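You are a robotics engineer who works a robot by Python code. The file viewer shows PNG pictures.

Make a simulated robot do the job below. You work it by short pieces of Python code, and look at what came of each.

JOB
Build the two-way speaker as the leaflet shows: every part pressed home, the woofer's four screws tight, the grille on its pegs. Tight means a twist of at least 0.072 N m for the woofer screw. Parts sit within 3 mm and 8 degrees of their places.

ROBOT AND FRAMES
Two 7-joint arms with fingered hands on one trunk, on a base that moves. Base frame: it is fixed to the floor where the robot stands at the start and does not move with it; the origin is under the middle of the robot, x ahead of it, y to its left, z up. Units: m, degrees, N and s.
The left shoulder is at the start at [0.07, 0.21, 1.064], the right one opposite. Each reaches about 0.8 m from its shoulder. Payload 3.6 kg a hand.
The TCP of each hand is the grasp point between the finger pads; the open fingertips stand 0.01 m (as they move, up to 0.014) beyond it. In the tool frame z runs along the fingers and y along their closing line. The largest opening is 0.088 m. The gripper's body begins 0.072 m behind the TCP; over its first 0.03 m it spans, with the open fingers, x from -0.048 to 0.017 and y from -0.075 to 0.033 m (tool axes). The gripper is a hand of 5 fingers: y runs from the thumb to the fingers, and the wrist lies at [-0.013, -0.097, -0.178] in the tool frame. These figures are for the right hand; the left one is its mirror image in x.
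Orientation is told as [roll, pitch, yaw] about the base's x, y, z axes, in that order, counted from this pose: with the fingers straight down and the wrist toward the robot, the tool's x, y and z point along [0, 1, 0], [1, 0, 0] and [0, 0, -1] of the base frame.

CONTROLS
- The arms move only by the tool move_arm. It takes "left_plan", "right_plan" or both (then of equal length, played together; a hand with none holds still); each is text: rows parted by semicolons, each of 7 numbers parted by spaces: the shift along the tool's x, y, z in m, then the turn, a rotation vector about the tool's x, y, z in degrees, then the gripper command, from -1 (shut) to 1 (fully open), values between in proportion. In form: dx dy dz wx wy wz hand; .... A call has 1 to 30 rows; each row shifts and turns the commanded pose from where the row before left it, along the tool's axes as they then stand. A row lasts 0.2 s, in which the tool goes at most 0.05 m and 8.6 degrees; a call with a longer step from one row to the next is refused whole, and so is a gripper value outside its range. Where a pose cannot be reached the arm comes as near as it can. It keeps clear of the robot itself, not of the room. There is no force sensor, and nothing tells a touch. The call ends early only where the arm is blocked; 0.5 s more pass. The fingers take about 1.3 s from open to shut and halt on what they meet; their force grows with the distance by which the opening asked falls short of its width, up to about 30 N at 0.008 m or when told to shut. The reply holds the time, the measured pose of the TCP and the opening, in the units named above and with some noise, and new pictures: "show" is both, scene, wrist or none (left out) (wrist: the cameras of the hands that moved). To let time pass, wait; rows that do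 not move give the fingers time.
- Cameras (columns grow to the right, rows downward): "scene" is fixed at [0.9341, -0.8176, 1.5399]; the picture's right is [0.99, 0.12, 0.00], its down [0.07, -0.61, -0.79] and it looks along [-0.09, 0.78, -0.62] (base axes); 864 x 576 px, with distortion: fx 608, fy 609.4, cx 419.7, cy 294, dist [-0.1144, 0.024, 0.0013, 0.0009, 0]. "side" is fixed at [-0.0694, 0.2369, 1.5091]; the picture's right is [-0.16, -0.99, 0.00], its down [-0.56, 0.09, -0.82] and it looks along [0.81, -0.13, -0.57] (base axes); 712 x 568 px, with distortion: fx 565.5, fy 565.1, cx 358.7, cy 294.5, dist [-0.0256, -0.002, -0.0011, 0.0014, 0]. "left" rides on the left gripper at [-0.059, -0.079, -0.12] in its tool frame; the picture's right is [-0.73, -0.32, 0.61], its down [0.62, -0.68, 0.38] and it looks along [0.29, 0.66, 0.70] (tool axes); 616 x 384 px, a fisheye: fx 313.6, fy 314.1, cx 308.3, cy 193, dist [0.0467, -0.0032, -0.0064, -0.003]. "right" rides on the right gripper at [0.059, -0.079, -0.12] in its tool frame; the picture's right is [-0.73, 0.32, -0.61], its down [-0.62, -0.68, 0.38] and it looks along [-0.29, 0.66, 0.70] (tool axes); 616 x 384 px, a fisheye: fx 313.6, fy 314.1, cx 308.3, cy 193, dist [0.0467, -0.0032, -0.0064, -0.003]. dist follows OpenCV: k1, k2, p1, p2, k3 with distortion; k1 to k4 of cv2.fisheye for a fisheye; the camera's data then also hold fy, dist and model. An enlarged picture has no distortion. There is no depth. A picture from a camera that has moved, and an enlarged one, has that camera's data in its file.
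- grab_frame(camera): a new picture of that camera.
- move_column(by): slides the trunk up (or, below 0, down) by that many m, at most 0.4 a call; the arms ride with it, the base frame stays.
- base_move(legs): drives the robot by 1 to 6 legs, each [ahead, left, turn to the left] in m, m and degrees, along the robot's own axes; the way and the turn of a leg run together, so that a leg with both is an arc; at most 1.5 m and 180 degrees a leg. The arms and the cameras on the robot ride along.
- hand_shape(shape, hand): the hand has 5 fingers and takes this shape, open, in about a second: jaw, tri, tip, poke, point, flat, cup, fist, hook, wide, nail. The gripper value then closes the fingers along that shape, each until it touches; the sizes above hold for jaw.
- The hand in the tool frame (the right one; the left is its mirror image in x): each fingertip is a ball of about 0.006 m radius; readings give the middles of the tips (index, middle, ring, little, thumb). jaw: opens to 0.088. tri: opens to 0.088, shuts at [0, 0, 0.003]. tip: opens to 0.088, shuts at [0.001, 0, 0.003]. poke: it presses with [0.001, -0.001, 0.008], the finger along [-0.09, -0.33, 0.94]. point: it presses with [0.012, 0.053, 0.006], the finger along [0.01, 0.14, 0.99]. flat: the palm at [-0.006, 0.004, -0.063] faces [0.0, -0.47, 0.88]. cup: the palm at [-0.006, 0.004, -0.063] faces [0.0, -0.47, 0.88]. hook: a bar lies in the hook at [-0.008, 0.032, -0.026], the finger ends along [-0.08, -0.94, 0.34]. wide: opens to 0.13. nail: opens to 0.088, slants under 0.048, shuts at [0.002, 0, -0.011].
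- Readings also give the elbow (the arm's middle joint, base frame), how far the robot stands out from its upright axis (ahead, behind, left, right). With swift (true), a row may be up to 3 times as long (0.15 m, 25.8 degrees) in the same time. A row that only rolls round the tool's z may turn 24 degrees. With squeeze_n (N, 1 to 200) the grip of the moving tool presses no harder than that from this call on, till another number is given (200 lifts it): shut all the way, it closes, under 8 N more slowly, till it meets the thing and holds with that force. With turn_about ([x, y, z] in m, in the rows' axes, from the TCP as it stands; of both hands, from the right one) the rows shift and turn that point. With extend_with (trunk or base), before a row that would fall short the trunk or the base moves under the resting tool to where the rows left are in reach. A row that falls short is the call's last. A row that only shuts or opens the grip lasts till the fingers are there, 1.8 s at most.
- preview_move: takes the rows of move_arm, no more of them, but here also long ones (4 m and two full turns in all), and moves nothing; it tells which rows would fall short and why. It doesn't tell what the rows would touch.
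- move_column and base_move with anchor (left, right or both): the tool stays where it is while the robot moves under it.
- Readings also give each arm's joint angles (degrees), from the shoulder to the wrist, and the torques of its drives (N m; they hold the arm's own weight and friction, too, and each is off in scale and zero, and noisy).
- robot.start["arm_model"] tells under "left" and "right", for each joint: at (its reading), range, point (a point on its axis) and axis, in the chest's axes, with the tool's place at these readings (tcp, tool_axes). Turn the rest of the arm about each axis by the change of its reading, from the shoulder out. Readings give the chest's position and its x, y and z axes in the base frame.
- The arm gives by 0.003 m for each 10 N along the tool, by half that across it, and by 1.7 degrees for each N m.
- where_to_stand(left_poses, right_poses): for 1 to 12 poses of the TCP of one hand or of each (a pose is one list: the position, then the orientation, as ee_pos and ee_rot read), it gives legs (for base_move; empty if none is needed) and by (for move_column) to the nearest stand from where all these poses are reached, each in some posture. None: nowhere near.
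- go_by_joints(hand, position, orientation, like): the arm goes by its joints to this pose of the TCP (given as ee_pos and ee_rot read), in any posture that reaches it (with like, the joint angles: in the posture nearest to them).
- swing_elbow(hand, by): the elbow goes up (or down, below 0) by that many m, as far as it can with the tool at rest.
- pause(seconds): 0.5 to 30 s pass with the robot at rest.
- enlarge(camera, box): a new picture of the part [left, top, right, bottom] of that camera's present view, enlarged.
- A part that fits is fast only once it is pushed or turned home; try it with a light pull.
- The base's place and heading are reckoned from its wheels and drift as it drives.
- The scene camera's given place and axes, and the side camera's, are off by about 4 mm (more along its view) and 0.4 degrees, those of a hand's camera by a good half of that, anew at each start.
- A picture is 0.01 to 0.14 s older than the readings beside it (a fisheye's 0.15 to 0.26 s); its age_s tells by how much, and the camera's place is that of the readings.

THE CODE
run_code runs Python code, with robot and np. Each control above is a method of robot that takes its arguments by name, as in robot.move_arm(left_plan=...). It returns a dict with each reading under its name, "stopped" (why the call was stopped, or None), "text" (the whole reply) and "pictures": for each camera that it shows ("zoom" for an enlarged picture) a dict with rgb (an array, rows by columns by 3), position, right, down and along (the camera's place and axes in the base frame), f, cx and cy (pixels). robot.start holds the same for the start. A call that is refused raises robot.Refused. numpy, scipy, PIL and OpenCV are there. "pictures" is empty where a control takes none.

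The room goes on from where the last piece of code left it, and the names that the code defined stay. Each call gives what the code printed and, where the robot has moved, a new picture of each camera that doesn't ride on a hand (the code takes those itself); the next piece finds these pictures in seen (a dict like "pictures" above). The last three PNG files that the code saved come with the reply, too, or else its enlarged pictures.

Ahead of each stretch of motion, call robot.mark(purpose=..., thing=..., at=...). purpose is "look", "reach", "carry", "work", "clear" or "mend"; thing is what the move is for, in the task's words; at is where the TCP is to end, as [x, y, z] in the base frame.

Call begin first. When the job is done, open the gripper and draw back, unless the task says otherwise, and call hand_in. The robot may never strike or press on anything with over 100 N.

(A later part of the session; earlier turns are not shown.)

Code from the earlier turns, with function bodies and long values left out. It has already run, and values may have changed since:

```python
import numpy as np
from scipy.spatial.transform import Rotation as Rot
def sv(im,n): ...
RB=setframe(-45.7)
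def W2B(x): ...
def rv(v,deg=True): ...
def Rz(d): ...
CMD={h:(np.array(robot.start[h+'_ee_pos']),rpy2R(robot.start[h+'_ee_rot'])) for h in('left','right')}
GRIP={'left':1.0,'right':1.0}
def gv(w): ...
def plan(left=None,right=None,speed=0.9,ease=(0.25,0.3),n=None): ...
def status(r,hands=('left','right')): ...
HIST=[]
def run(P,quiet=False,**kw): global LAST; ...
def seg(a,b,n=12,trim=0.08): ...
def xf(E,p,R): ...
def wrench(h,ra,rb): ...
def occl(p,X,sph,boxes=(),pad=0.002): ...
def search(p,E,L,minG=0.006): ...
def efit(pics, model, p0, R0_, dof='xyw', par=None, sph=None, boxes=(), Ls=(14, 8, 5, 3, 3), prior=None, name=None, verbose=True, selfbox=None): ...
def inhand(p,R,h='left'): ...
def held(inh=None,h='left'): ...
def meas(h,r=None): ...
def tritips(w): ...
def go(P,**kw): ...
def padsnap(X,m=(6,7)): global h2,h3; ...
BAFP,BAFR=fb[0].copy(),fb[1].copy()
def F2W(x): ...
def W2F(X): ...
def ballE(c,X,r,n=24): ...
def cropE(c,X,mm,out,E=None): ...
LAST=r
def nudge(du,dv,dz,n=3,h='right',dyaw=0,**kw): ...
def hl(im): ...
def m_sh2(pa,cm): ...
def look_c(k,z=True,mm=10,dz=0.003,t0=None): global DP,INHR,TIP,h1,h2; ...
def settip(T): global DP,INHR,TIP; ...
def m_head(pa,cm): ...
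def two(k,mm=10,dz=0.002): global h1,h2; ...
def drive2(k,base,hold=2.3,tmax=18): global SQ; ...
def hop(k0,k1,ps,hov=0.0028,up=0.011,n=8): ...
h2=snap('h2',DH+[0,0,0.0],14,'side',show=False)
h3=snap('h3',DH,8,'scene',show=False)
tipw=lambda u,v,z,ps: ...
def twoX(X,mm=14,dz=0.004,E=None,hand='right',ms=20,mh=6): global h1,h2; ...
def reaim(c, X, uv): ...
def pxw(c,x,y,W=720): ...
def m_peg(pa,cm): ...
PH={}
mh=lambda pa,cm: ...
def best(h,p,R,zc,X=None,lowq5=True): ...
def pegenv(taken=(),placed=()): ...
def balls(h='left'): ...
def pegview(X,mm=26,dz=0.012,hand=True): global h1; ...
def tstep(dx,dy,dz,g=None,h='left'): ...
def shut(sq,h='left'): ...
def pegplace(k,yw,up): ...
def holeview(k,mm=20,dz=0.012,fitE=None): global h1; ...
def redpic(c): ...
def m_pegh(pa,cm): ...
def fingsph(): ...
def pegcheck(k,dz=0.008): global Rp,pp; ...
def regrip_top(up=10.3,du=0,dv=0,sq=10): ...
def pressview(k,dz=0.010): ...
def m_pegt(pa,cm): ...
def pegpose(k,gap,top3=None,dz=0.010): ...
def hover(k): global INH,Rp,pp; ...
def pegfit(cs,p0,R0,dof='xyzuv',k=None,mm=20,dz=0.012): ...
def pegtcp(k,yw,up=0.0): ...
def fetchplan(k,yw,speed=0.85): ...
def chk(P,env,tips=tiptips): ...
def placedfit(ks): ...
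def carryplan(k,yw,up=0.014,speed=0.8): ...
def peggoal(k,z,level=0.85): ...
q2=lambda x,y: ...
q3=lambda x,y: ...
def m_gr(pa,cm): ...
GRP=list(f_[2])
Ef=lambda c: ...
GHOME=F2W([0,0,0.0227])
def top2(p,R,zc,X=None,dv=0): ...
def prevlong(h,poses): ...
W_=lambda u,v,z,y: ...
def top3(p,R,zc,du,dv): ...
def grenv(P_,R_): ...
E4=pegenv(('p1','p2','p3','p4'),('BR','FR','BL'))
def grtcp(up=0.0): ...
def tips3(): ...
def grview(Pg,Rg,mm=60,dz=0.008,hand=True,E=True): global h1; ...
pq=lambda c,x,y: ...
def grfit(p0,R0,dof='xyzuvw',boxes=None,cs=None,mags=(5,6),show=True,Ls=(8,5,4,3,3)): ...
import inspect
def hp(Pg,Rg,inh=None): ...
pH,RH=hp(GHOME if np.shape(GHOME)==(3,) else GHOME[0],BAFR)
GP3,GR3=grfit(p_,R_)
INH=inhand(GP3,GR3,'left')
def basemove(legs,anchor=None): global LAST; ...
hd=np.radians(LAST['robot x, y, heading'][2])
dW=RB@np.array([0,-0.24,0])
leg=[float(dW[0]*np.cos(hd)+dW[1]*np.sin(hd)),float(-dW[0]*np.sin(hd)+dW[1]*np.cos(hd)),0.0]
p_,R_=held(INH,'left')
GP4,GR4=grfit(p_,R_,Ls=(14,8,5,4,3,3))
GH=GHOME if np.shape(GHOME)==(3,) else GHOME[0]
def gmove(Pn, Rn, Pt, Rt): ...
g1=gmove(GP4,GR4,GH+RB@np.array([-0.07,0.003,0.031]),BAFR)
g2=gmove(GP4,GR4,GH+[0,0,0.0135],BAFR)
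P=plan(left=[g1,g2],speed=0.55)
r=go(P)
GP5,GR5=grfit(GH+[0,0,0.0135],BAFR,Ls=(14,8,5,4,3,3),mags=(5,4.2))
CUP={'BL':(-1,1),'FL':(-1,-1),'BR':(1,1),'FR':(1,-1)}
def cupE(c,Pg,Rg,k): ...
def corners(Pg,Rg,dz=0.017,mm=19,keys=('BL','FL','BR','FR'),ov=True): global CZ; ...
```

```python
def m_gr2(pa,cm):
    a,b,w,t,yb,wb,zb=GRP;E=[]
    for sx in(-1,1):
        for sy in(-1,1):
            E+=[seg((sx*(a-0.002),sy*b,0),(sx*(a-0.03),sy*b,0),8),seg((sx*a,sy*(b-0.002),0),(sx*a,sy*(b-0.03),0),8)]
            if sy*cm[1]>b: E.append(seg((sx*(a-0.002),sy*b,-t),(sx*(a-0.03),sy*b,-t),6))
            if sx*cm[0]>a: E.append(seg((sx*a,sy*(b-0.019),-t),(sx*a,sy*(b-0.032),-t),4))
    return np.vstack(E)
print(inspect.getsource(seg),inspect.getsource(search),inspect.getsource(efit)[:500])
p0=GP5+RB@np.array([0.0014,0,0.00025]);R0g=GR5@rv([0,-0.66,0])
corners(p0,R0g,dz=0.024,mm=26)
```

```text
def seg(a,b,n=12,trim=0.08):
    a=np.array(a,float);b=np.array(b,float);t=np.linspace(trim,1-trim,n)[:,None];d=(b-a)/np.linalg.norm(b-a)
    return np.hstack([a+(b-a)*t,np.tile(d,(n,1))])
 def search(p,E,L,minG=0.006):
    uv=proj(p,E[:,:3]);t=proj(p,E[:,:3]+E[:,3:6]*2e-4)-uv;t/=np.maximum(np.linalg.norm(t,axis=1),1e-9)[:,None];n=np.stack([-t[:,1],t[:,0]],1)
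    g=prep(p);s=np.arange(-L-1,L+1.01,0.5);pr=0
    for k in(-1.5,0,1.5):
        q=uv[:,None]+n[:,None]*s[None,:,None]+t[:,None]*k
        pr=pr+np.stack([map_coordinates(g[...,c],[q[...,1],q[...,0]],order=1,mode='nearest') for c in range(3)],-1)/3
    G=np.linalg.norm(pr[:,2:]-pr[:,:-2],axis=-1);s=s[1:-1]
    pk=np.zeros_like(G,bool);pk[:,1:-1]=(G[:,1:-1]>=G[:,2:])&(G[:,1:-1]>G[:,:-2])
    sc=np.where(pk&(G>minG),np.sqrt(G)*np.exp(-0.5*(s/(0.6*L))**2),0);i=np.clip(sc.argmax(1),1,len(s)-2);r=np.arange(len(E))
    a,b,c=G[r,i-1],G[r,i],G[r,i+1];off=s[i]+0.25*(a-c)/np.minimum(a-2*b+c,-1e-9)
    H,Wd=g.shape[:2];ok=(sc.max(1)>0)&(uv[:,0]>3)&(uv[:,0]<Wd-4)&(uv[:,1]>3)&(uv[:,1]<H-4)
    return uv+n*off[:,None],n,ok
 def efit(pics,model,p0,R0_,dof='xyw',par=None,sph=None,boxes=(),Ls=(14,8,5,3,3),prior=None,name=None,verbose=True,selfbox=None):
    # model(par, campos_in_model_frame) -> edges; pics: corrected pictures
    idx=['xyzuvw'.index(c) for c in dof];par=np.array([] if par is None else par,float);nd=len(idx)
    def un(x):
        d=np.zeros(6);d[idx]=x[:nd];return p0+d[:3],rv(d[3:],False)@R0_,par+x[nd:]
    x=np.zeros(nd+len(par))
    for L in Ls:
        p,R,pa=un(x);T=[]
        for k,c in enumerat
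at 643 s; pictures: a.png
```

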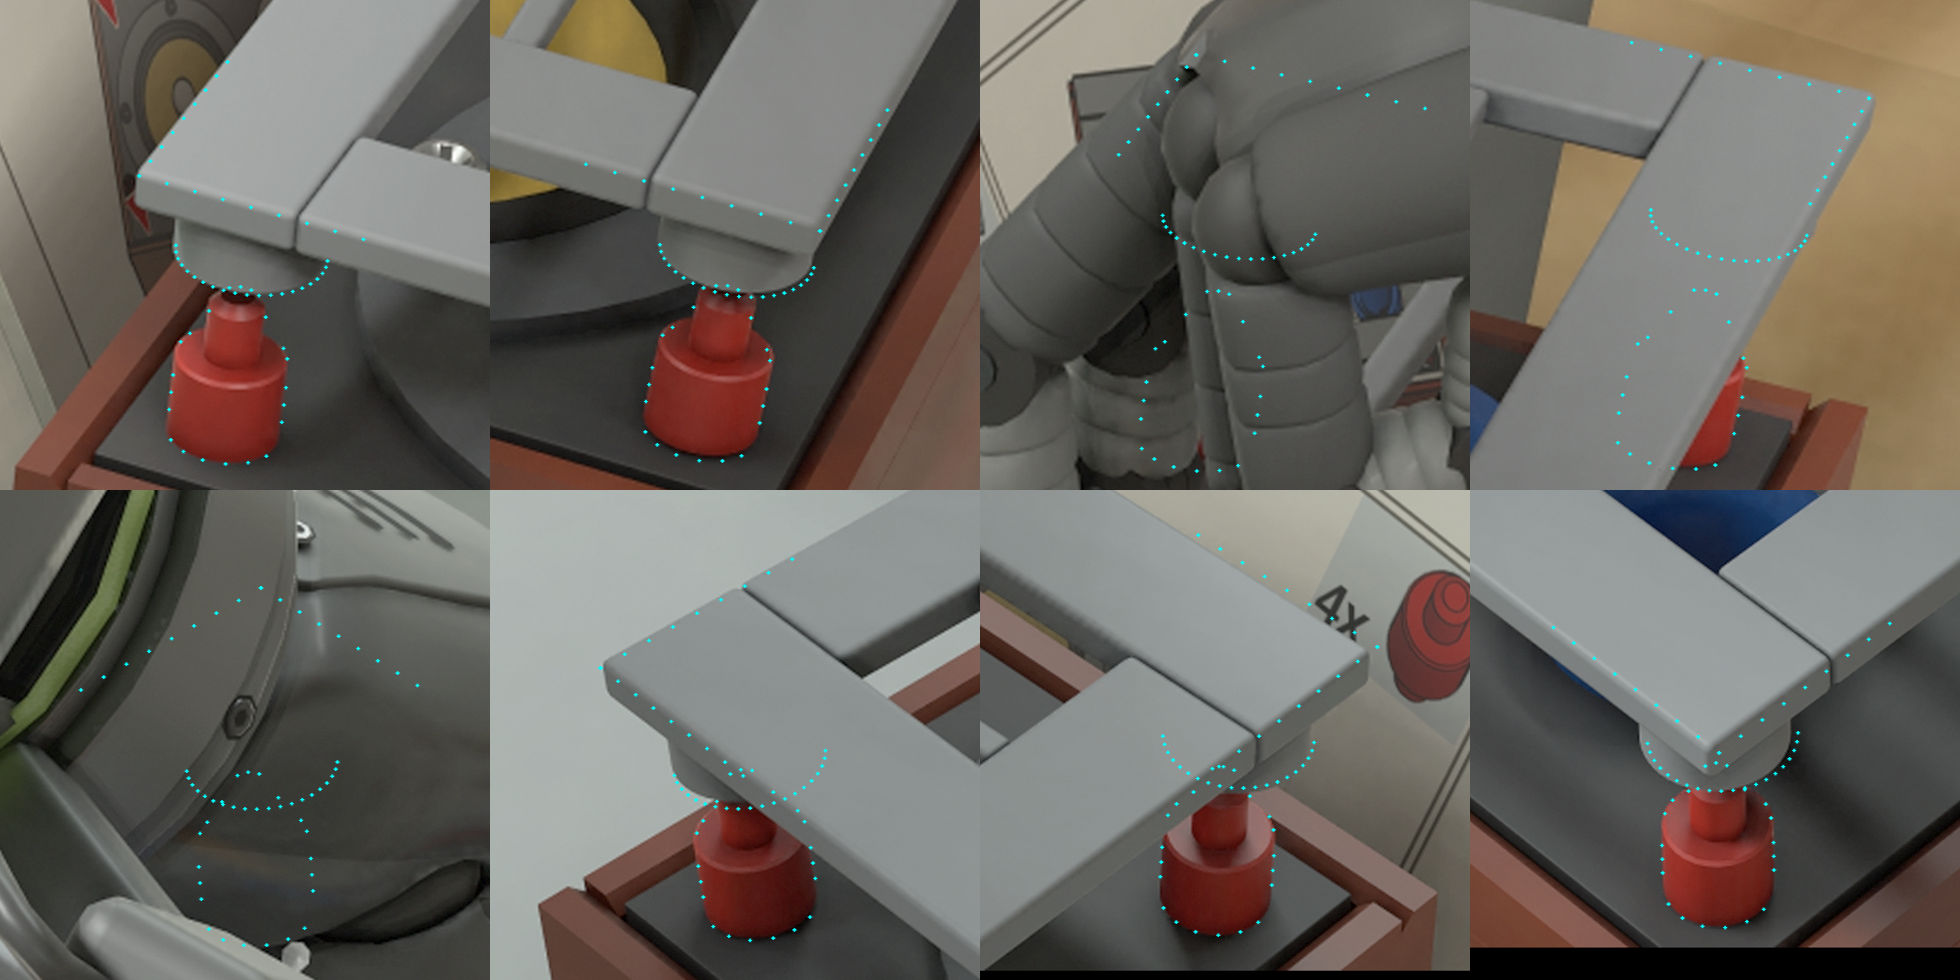

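```python
def m_gr3(pa,cm):
    a,b,zc,rc=pa if len(pa) else GR3P;t=0.004;E=[]
    for sx in(-1,1):
        for sy in(-1,1):
            E+=[seg((sx*(a-0.002),sy*b,0),(sx*(a-0.03),sy*b,0),8),seg((sx*a,sy*(b-0.002),0),(sx*a,sy*(b-0.03),0),8)]
            if sy*cm[1]>b: E.append(seg((sx*(a-0.002),sy*b,-t),(sx*(a-0.03),sy*b,-t),6))
            if sx*cm[0]>a: E.append(seg((sx*a,sy*(b-0.002),-t),(sx*a,sy*(b-0.032),-t),6))
            cc=np.array([sx*0.108,sy*0.058,zc]);az=np.arctan2(*(cm-cc)[[1,0]]);th=az+np.radians(np.linspace(-85,85,18))
            E.append(np.c_[cc+rc*np.c_[np.cos(th),np.sin(th),0*th],-np.sin(th),np.cos(th),0*th])
            for s in(-1,1):
                q=cc+rc*np.array([np.cos(az+s*np.pi/2),np.sin(az+s*np.pi/2),0]);E.append(seg(q,q+[0,0,0.004],5))
    return np.vstack(E)
GR3P=[0.118,0.068,-0.0127,0.008]
SB=[((0,s*0.059,-0.002),(0.1175,0.0085,0.0016)) for s in(-1,1)]+[((s*0.109,0,-0.002),(0.0085,0.05,0.0016)) for s in(-1,1)]
def cfit(p0,R0g,par=None,Ls=(12,8,6,4,3),show=True,dz=0.022):
    cs=[CZ[k][i] for k,i in[('BL',0),('FL',0),('FR',0),('FL',1),('BR',1),('FR',1)]]
    f_=efit(cs,m_gr3,p0,R0g,'xyzuvw',par=par,sph=[c['sph'] for c in cs],selfbox=SB,Ls=Ls,verbose=True);p,R=f_[:2];pa=f_[2] if par else []
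    print('cup-peg mm (F)',{k:np.round(BAFR.T@(p+R@np.array([CUP[k][0]*0.108,CUP[k][1]*0.058,-0.0127])-PH[k]-[0,0,0.010])*1000,2).tolist() for k in CUP})
    if show:
        def Ef(c):
            E=xf(m_gr3(pa,(c['position']-p)@R),p,R)[:,:3];return E[~occl(c,E,c['sph'],[(p+R@np.array(a),R,np.array(b)) for a,b in SB])]
        sv(np.hstack([np.vstack([cropE(c,PH[k]+[0,0,dz],22,490,Ef(c)) for c in CZ[k]]) for k in CUP]),'a.png')
    return p,R
pA,RA=cfit(p0+RB@np.array([-0.0003,-0.0005,0]),R0g,show=False)
pB,RB_=cfit(pA,RA,par=GR3P)
```

```text
B [0.6996 0.452  0.9561] rot [-0.32 -1.09  6.83] par [] n [45, 51, 22, 35, 32, 47] med|r| 0.92 in 0.65 sd [0.04 0.06 0.04 0.46 0.55 0.29]
cup-peg mm (F) {'BL': [2.36, 0.23, 11.65], 'FL': [1.44, 0.28, 12.39], 'BR': [2.09, -1.1, 15.42], 'FR': [1.15, -1.14, 16.14]}
B [0.6996 0.4521 0.9558] rot [-0.32 -1.02  6.84] par [ 0.1178  0.0678 -0.0123  0.008 ] n [46, 54, 23, 34, 33, 47] med|r| 0.48 in 0.74 sd [0.03 0.05 0.06 0.47 0.47 0.25 0.05 0.04 0.06 0.02]
cup-peg mm (F) {'BL': [2.28, 0.26, 11.45], 'FL': [1.37, 0.31, 12.2], 'BR': [2.02, -1.06, 14.95], 'FR': [1.09, -1.09, 15.68]}
at 643 s; pictures: a.png
```

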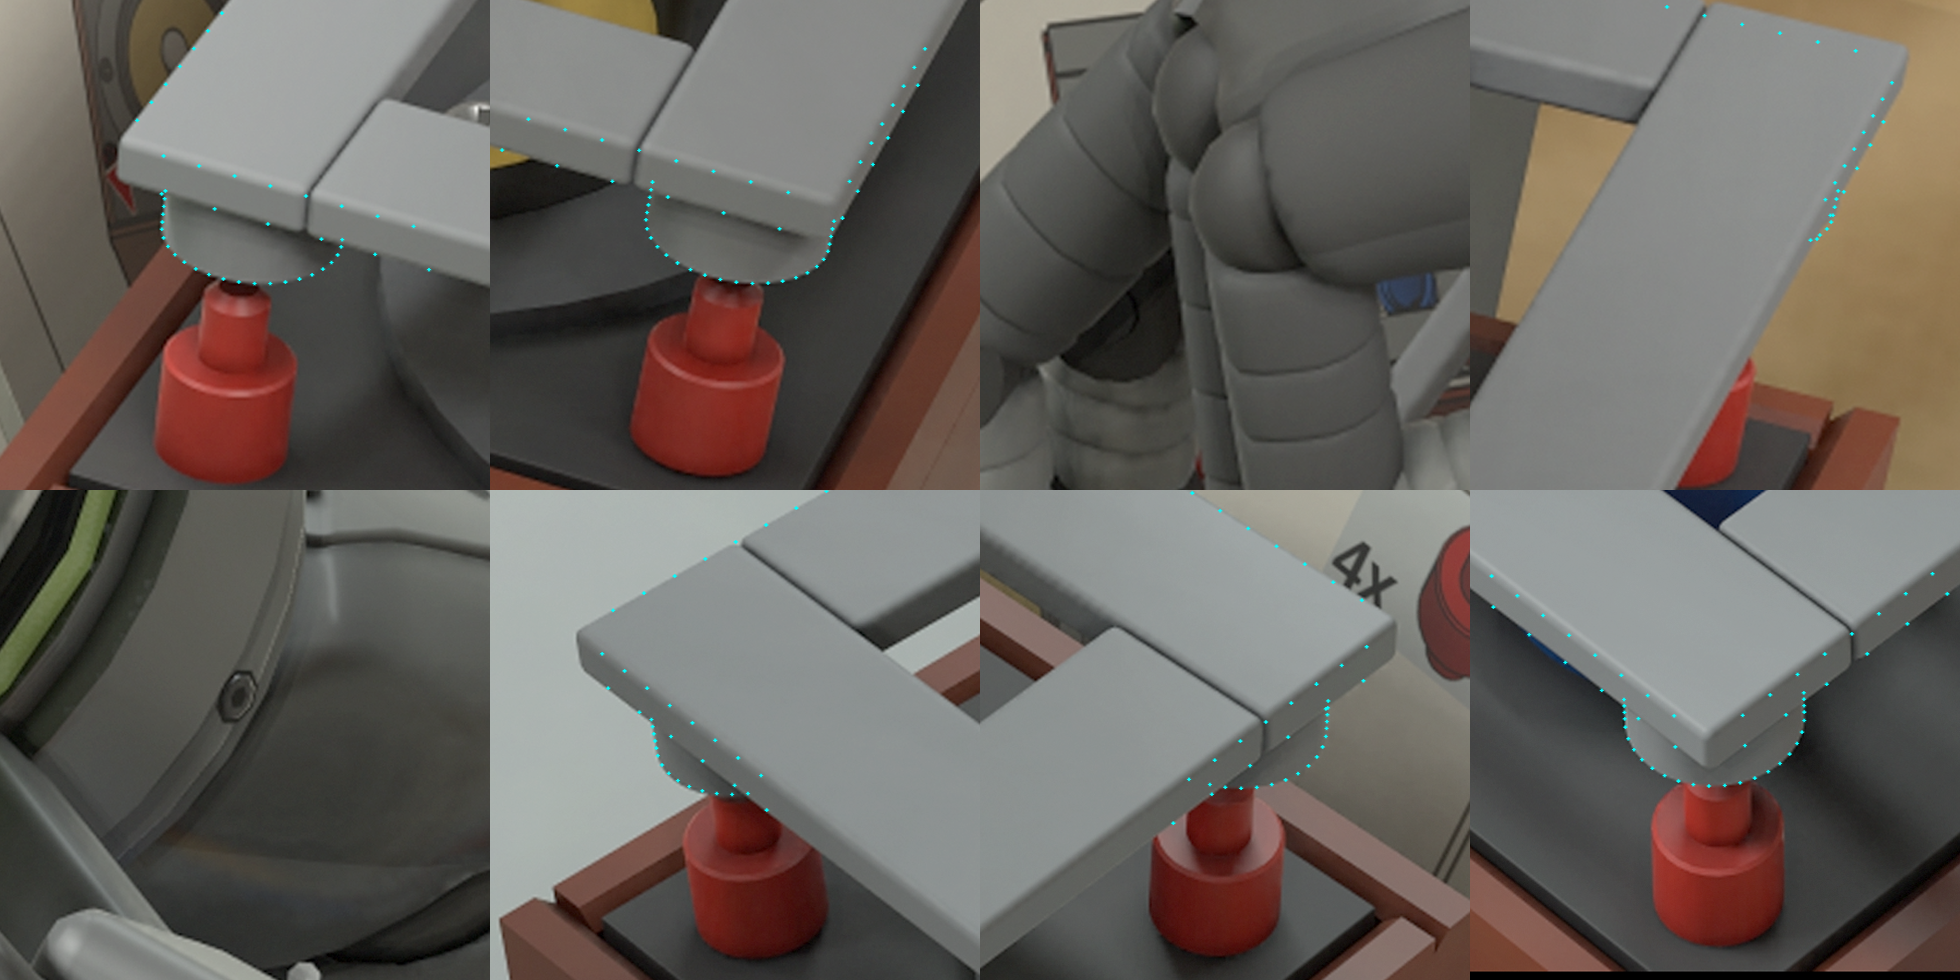

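```python
GR3P=[0.1179,0.0678,-0.0124,0.008]
GP6,GR6=pB+RB@np.array([0.0001,0,0]),RB_@rv([0,-0.08,0])
g=gmove(GP6,GR6,GH+[0,0,0.0098],BAFR)
r=go(plan(left=[g],n=3))
corners(GH+[0,0,0.0098],BAFR,dz=0.022,mm=24)
pA,RA=cfit(GH+[0,0,0.0098],BAFR,Ls=(18,14,10,6,4,3))
```

```text
left B [0.7002 0.4561 0.9544] err mm [ 1.4  5.4 -0.8] rot err [ 0.25 -0.11  0.56] w 0.058 q [52.5, 38.3, -75.0, 85.5, 23.4, -73.5, 86.4] elbow [0.44 0.23 1.2 ]
t 644.0 chest z 1.3555 stopped None
B [0.6982 0.4523 0.9526] rot [0.06 0.09 7.5 ] par [] n [46, 52, 22, 33, 31, 46] med|r| 0.62 in 0.70 sd [0.03 0.05 0.04 0.51 0.48 0.32]
cup-peg mm (F) {'BL': [0.02, -0.49, 10.76], 'FL': [0.48, -0.45, 10.75], 'BR': [-0.2, 0.72, 10.09], 'FR': [0.23, 0.68, 10.05]}
at 644 s; pictures: scene, side, a.png
```

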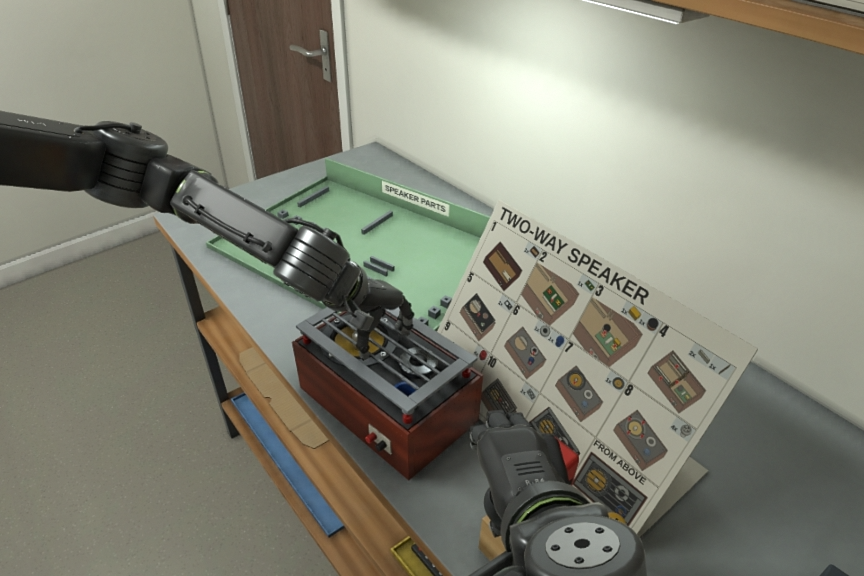

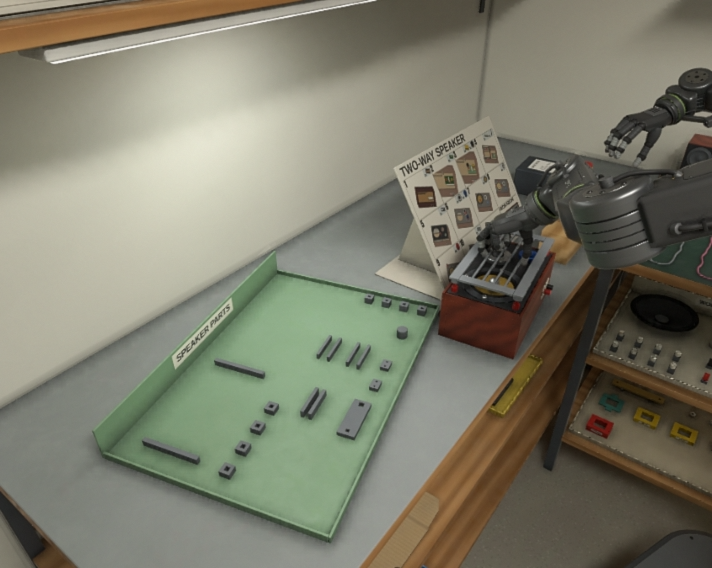

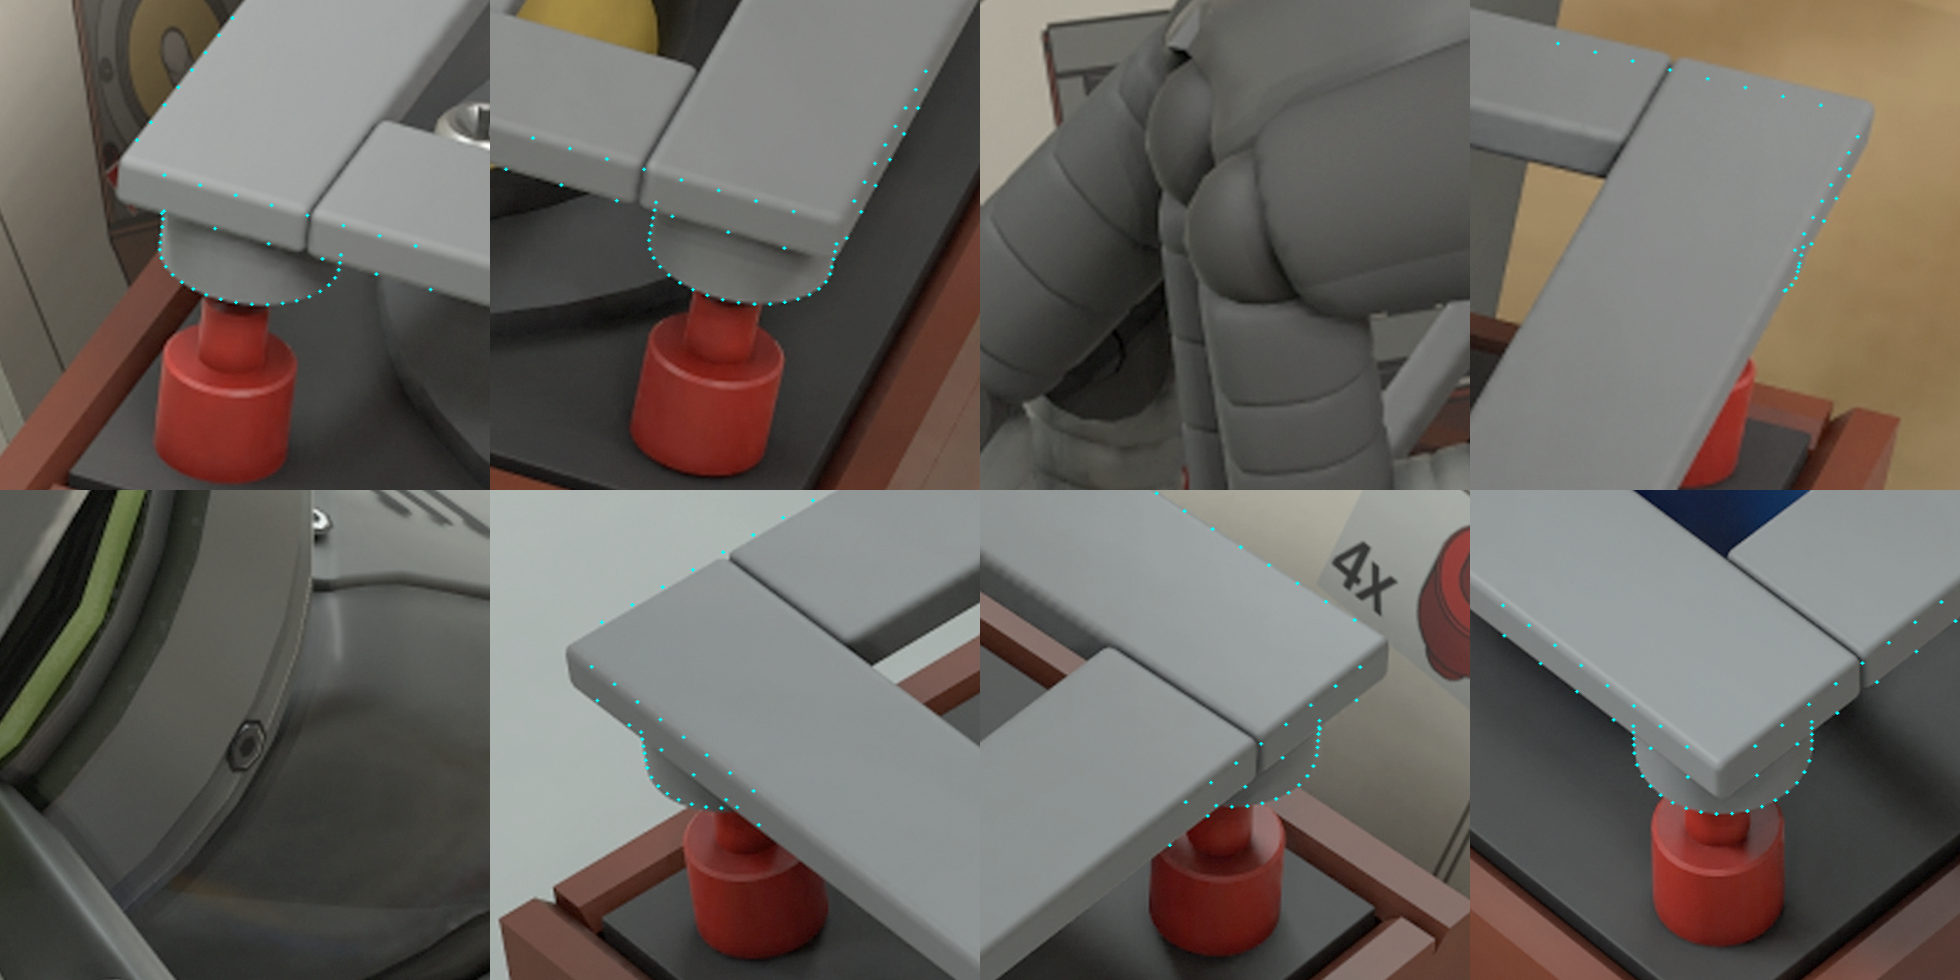

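```python
GP7,GR7=pA,RA
g1=gmove(GP7,GR7,GH+[0,0,0.0085],BAFR);g2=gmove(GP7,GR7,GH+[0,0,0.0035],BAFR)
r0=LAST
r=go(plan(left=[g1,g2],n=5))
print(np.round(wrench('left',r0,LAST)[0],1))
corners(GH+[0,0,0.005],BAFR,dz=0.018,mm=24)
pA,RA=cfit(GH+[0,0,0.005],BAFR,Ls=(24,18,14,10,6,4,3),dz=0.018)
```

```text
left B [0.6986 0.4561 0.9471] err mm [ 0.2  5.5 -1.1] rot err [0.31 0.06 0.41] w 0.058 q [51.9, 38.0, -75.1, 84.5, 22.9, -72.3, 86.3] elbow [0.45 0.23 1.2 ]
t 645.4 chest z 1.3555 stopped None
[-1.3 -0.9  0.4]
B [0.6977 0.4522 0.9454] rot [0.   0.17 7.25] par [] n [46, 52, 21, 33, 33, 45] med|r| 0.56 in 0.72 sd [0.03 0.05 0.03 0.5  0.4  0.27]
cup-peg mm (F) {'BL': [-0.25, -0.12, 3.65], 'FL': [-0.31, -0.08, 3.74], 'BR': [-0.47, 0.12, 2.66], 'FR': [-0.55, 0.08, 2.73]}
at 645 s; pictures: scene, side, a.png
```

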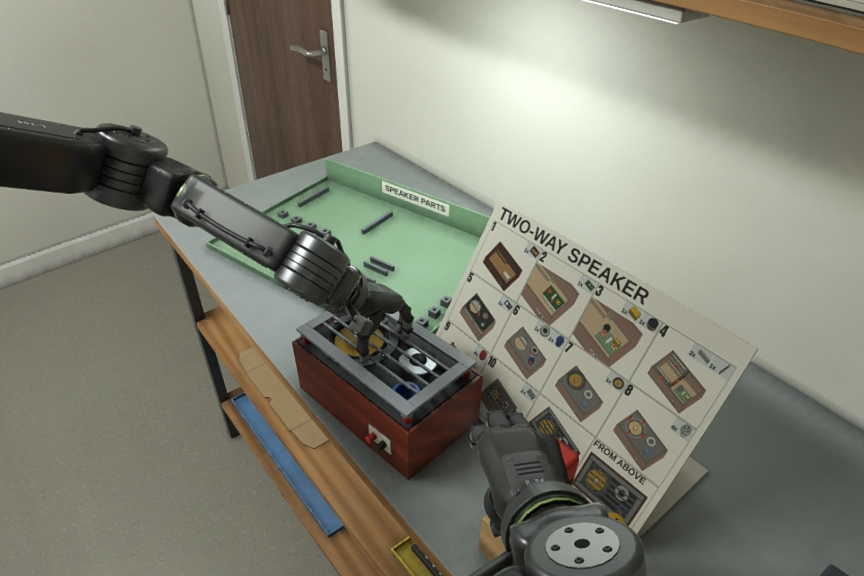

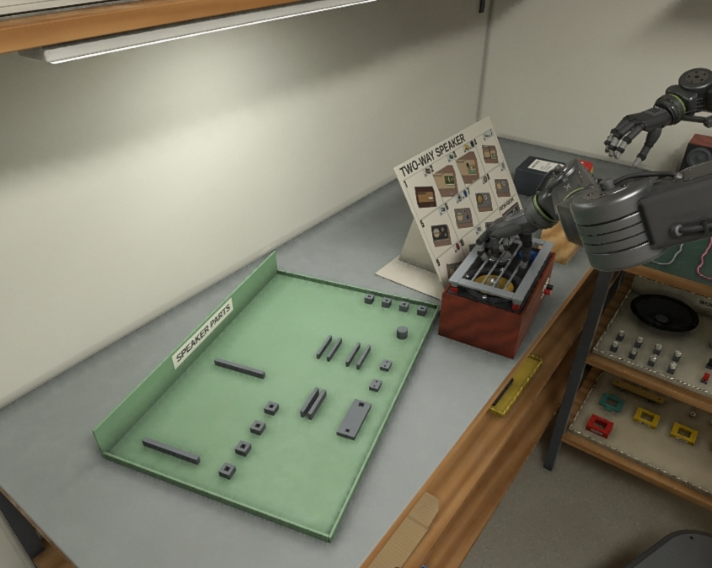

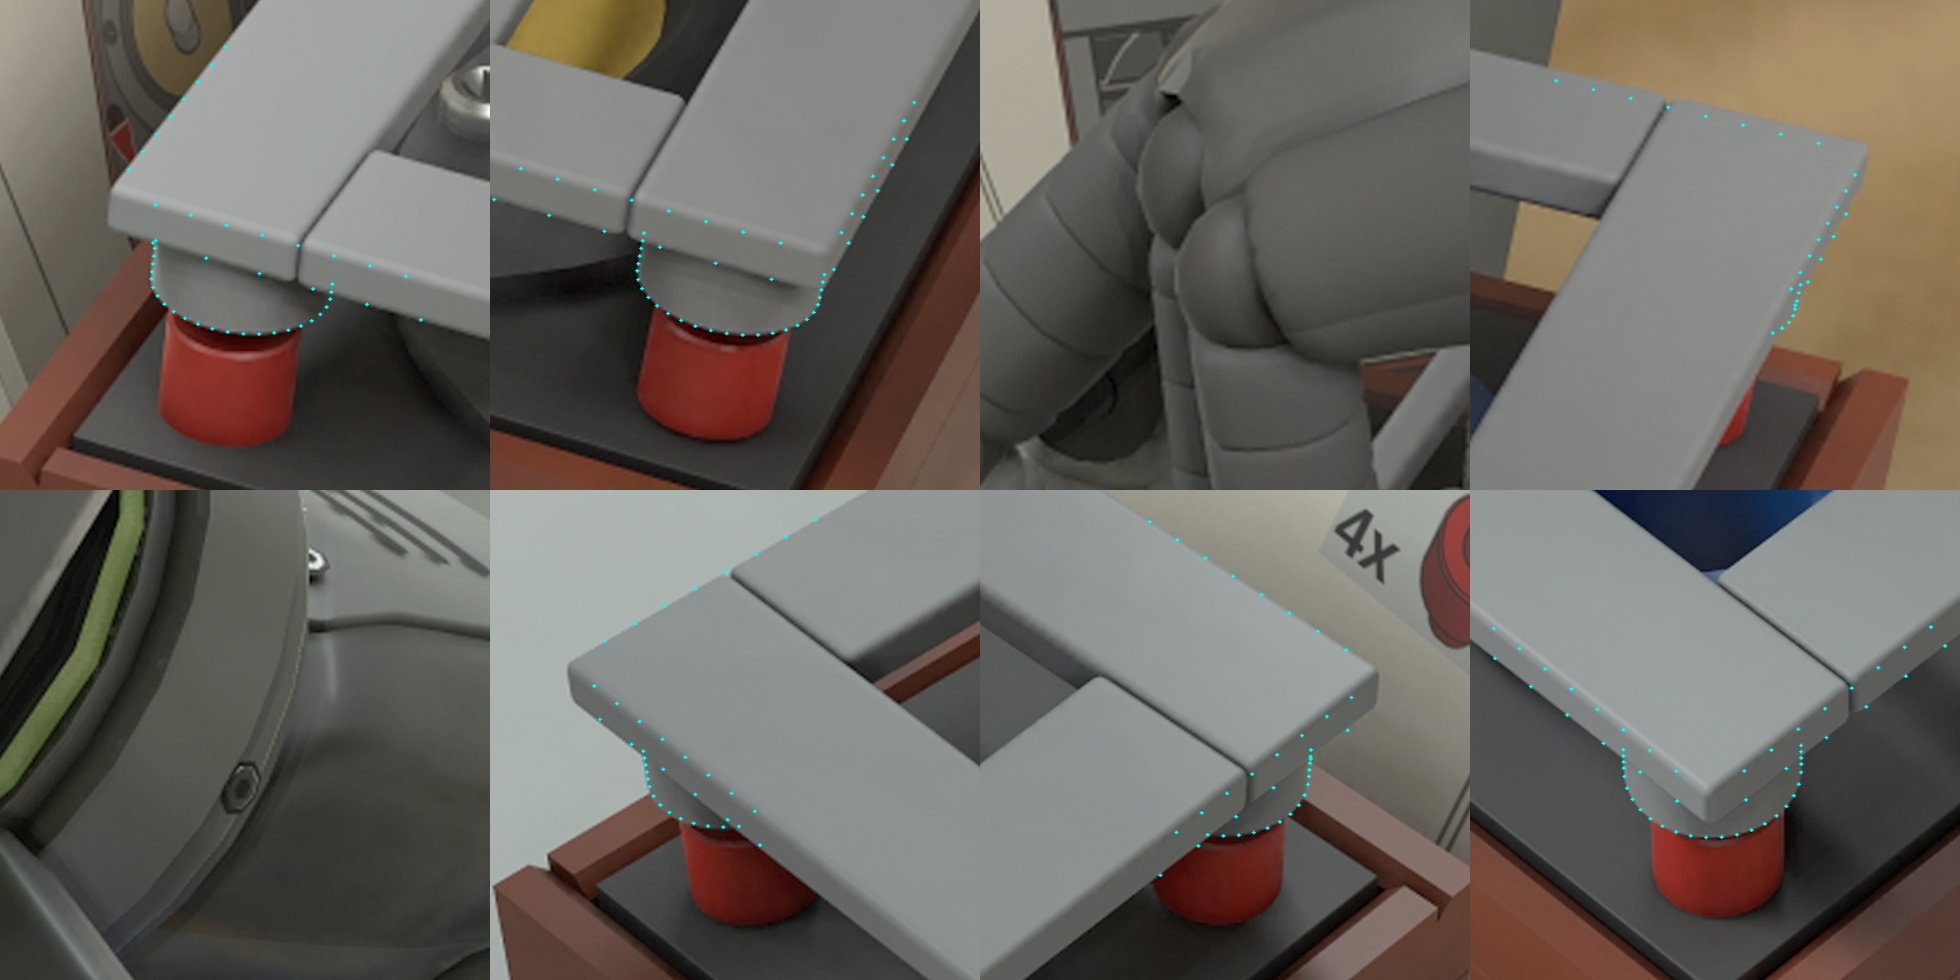

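```python
robot.mark(purpose='work',thing='grille',at=[float(x) for x in CMD['left'][0]-[0,0,0.005]])
r0=LAST
r=nudge(0,0,-5.5,n=4,h='left')
print(np.round(wrench('left',r0,LAST)[0],1))
corners(GH+[0,0,0.001],BAFR,dz=0.016,mm=24)
pA,RA=cfit(GH+[0,0,0.0015],BAFR,Ls=(24,18,14,10,6,4,3),dz=0.016)
```

```text
left B [0.6998 0.4556 0.9427] err mm [ 1.3  5.  -0. ] rot err [0.25 0.07 0.39] w 0.0577 q [51.7, 37.7, -75.2, 83.7, 22.6, -71.7, 86.3] elbow [0.45 0.23 1.2 ]
t 646.4 chest z 1.3547 stopped None
[ 0.6  1.  -3.6]
B [0.6979 0.4524 0.9428] rot [0.06 0.05 7.17] par [] n [46, 52, 21, 33, 30, 43] med|r| 0.57 in 0.72 sd [0.03 0.04 0.03 0.49 0.35 0.27]
cup-peg mm (F) {'BL': [0.07, 0.23, 0.84], 'FL': [-0.15, 0.27, 0.82], 'BR': [-0.15, 0.16, 0.33], 'FR': [-0.39, 0.12, 0.29]}
at 646 s; pictures: scene, side, a.png
```

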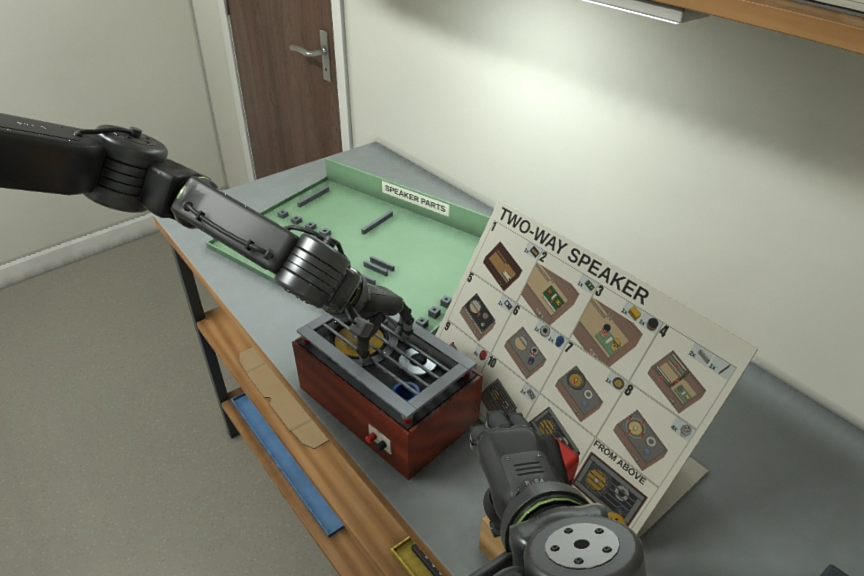

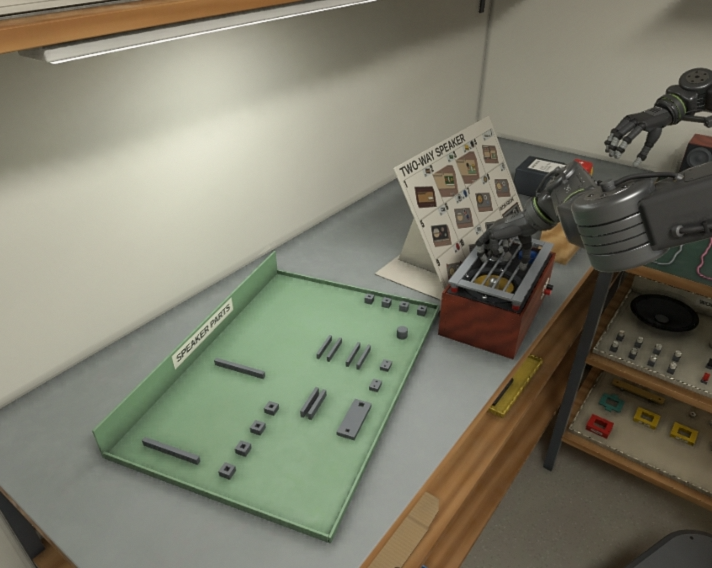

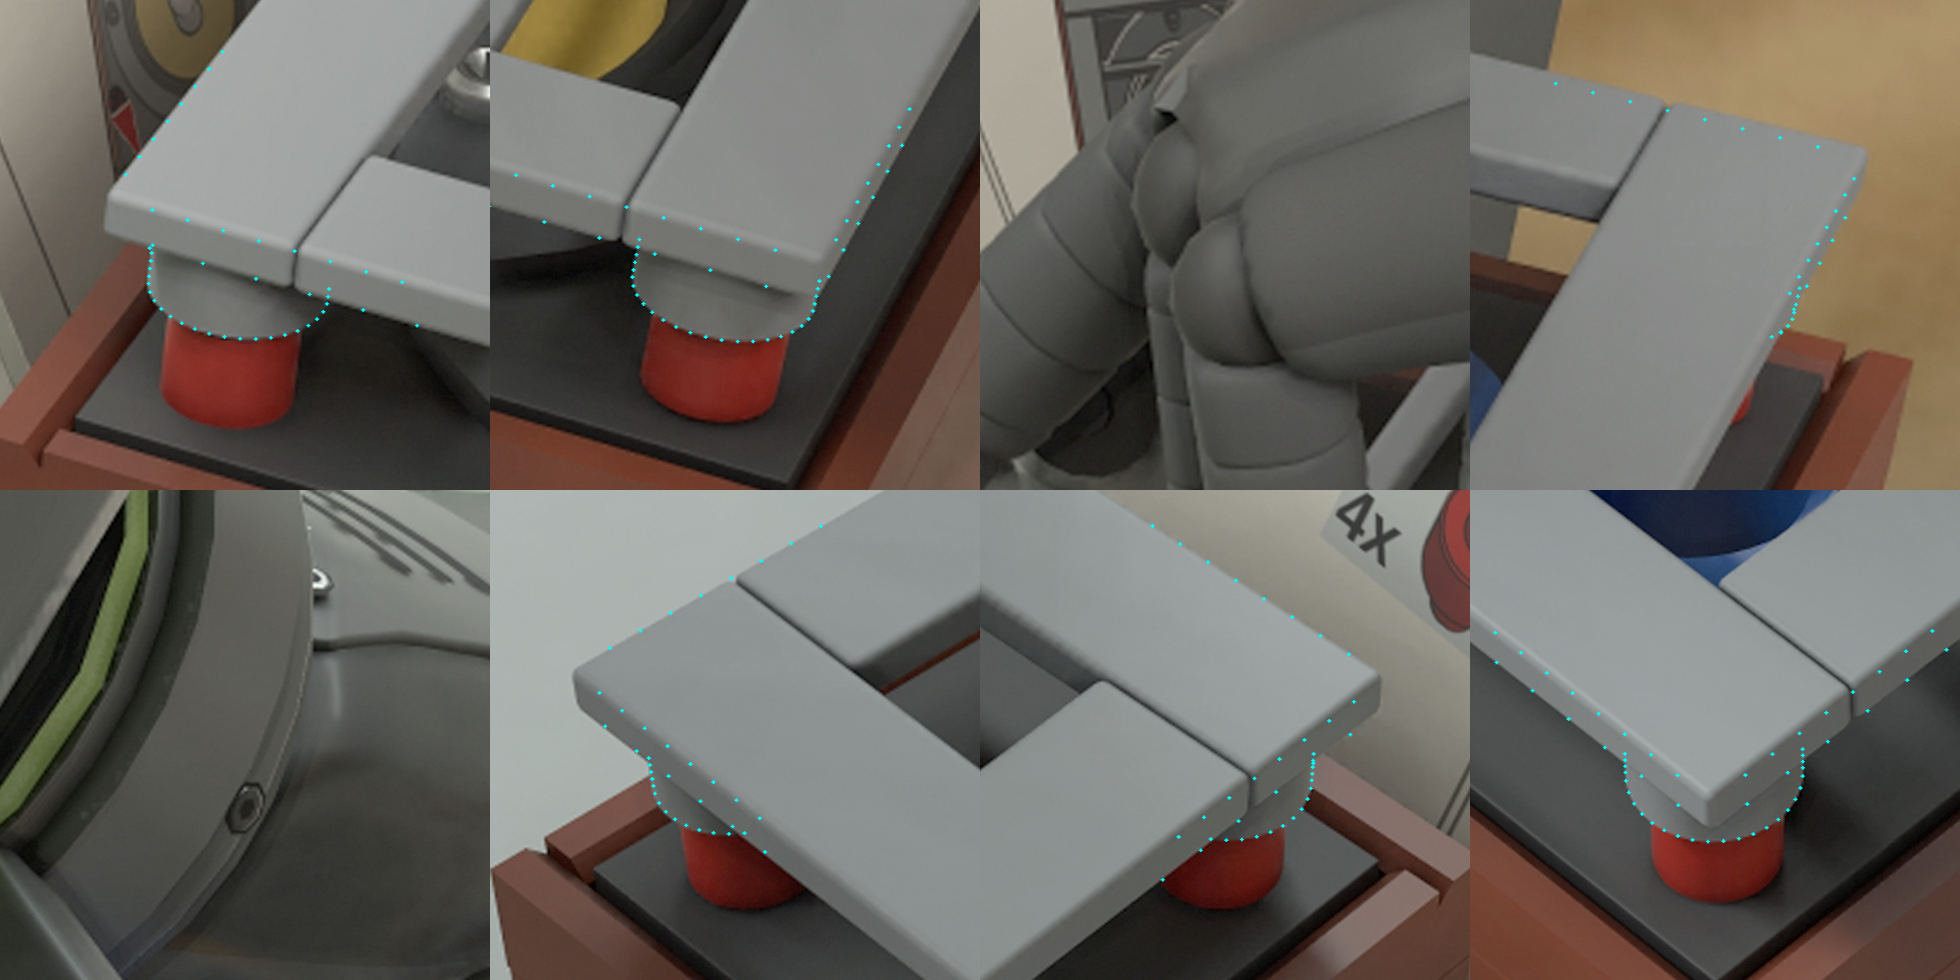

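```python
GP8,GR8=pA,RA
pc,Rc=CMD['left'];print(LAST['left_fingertips'])
robot.mark(purpose='work',thing='grille',at=[float(x) for x in F2W([0.108,0.005,0.030])])
GRIP['left']=gv(0.068)
run({'left':[(pc,Rc,gv(0.068))]})
print(LAST['left_fingertips'])
grview(GP8,GR8,mm=60,dz=0.008,hand=False)
```

```text
[[-0.0068, 0.0341, 0.0032], [0.0074, 0.0337, 0.0029], [0.0217, -0.0043, -0.0544], [0.0311, -0.0056, -0.0591], [-0.0007, -0.0384, 0.002]]
left B [0.6994 0.4558 0.9415] err mm [ 0.9  5.1 -1.3] rot err [0.35 0.04 0.41] w 0.0661 q [51.5, 37.6, -75.2, 83.5, 22.5, -71.6, 86.4] elbow [0.45 0.23 1.2 ]
t 648.1 chest z 1.3546 stopped None
[[-0.0068, 0.0389, 0.0029], [0.0074, 0.0378, 0.0032], [0.0217, -0.0043, -0.0544], [0.0311, -0.0056, -0.0591], [0.0001, -0.0422, 0.0013]]
tips in grille [[1.8, -39.0, -2.9], [8.7, 42.1, -4.0], [-5.5, 41.0, -4.2]]
at 648 s; pictures: scene, side, fit.png
```

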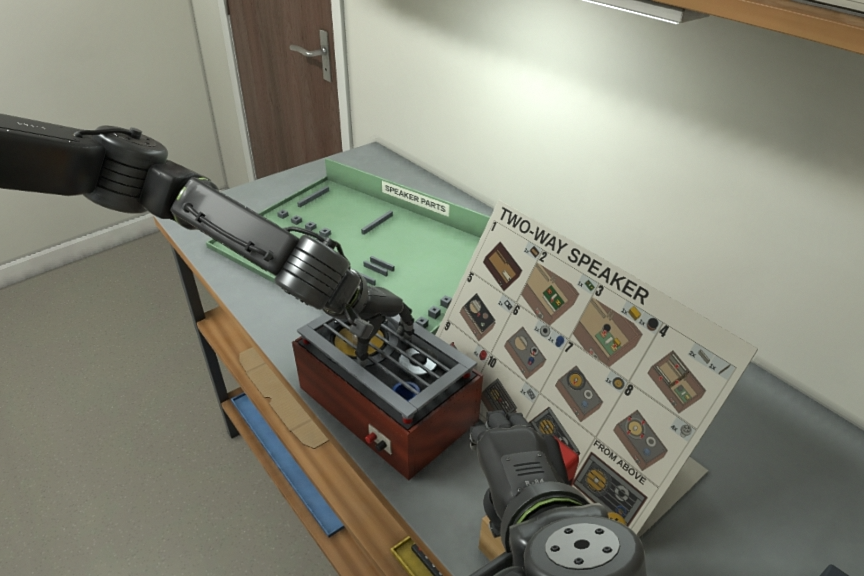

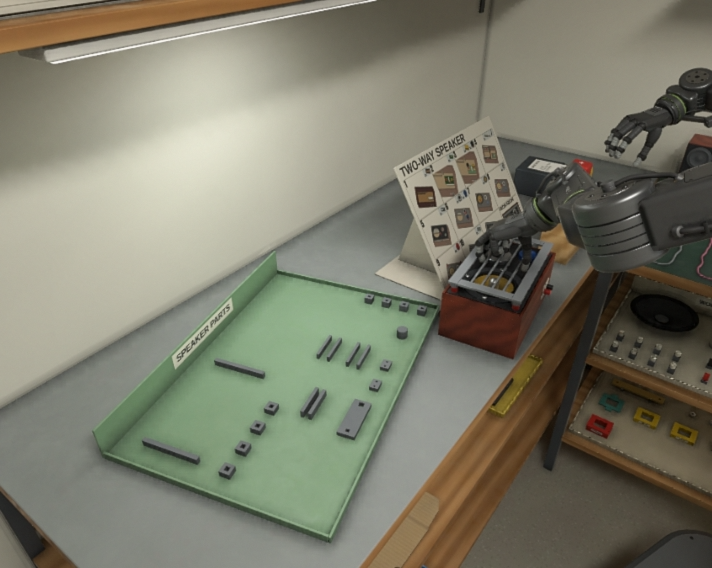

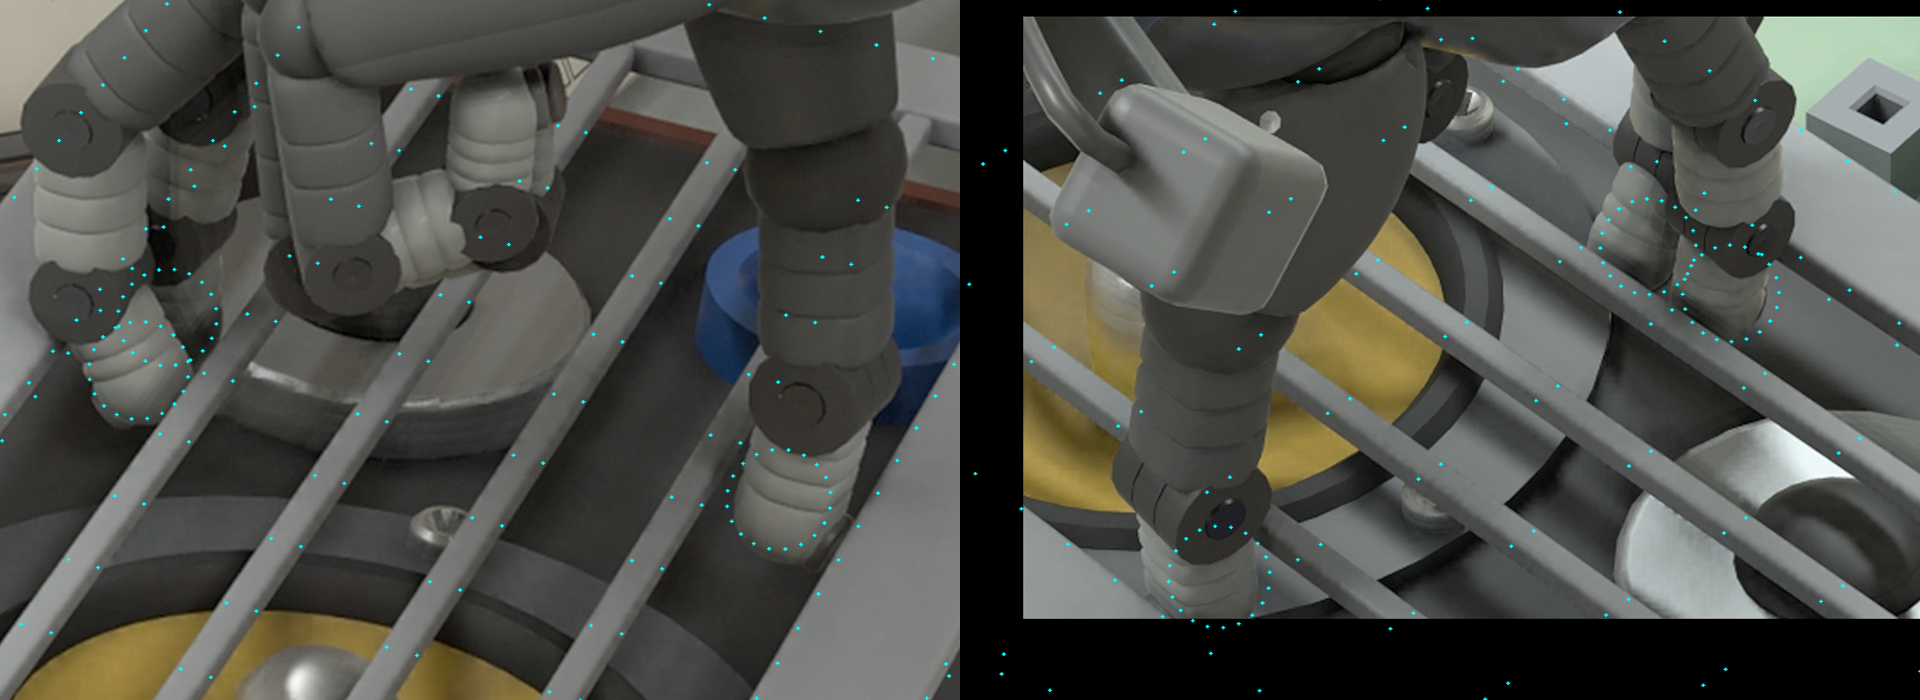

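```python
pc,Rc=CMD['left'];PC0=(pc.copy(),Rc.copy())
dF=lambda x,y,z:BAFR@np.array([x,y,z])*0.001
g0=gv(0.068)
P=plan(left=[(pc+dF(0,0,10),Rc,g0),(pc+dF(6,0,21),Rc,g0),(pc+dF(55,1.5,27),Rc,1.0),(pc+dF(102,3,22),Rc,1.0),(pc+dF(106.5,3,14.5),Rc,1.0)],n=11)
env=dict(E4);env.update(grenv(GP8,GR8))
print(chk(P,env,tritips));print([(np.round(BAFR.T@(p-pc)*1000).tolist(),round(g,2)) for p,R,g in P['left']])
r=go(P,squeeze_n=200)
def endview(s,Pg,Rg,mm=80):
    X=F2W([s*0.108,0,0.03]);padsnap(X,(8,8));cs=[h2,h3];T=tips3()
    Ef=lambda c:np.vstack([ballE(c,t+ODO,0.0062,20)[:,:3] for t in T])
    sv(np.hstack([cropE(c,X,mm,960,Ef(c))[130:830] for c in cs]),'fit.png')
    print('tips in grille',np.round((np.array(T)+ODO-Pg)@Rg*1000,1).tolist())
ODO=RB@np.array([0,-0.0012,0])
endview(1,GP8,GR8)
```

```text
n11 [58, 19, -76, 64, 24, -73, 83] err0.0 q6[-76,-72] dq4 q4max86 [0.55 0.24 1.2 ] every row is in reach ((0.5, 'index', 'bar30'), 0)
(0.5, 'every row is in reach')
[([0.0, 0.0, 4.0], np.float64(0.55)), ([1.0, -0.0, 15.0], np.float64(0.55)), ([12.0, 0.0, 23.0], np.float64(0.62)), ([27.0, 1.0, 25.0], np.float64(0.76)), ([41.0, 1.0, 27.0], np.float64(0.88)), ([56.0, 2.0, 27.0], np.float64(1.0)), ([70.0, 2.0, 27.0], np.float64(1.0)), ([85.0, 3.0, 25.0], np.float64(1.0)), ([98.0, 3.0, 23.0], np.float64(1.0)), ([105.0, 3.0, 18.0], np.float64(1.0)), ([107.0, 3.0, 15.0], np.float64(1.0))]
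left B [0.8061 0.4725 0.9573] err mm [2.4 5.4 0. ] rot err [0.26 0.07 0.44] w 0.0824 q [58.0, 18.7, -75.5, 63.9, 23.3, -72.8, 83.6] elbow [0.56 0.24 1.2 ]
t 650.9 chest z 1.3531 stopped None
tips in grille [[109.9, -45.5, 13.1], [115.7, 55.7, 13.3], [102.5, 55.8, 11.6]]
at 651 s; pictures: scene, side, fit.png
```

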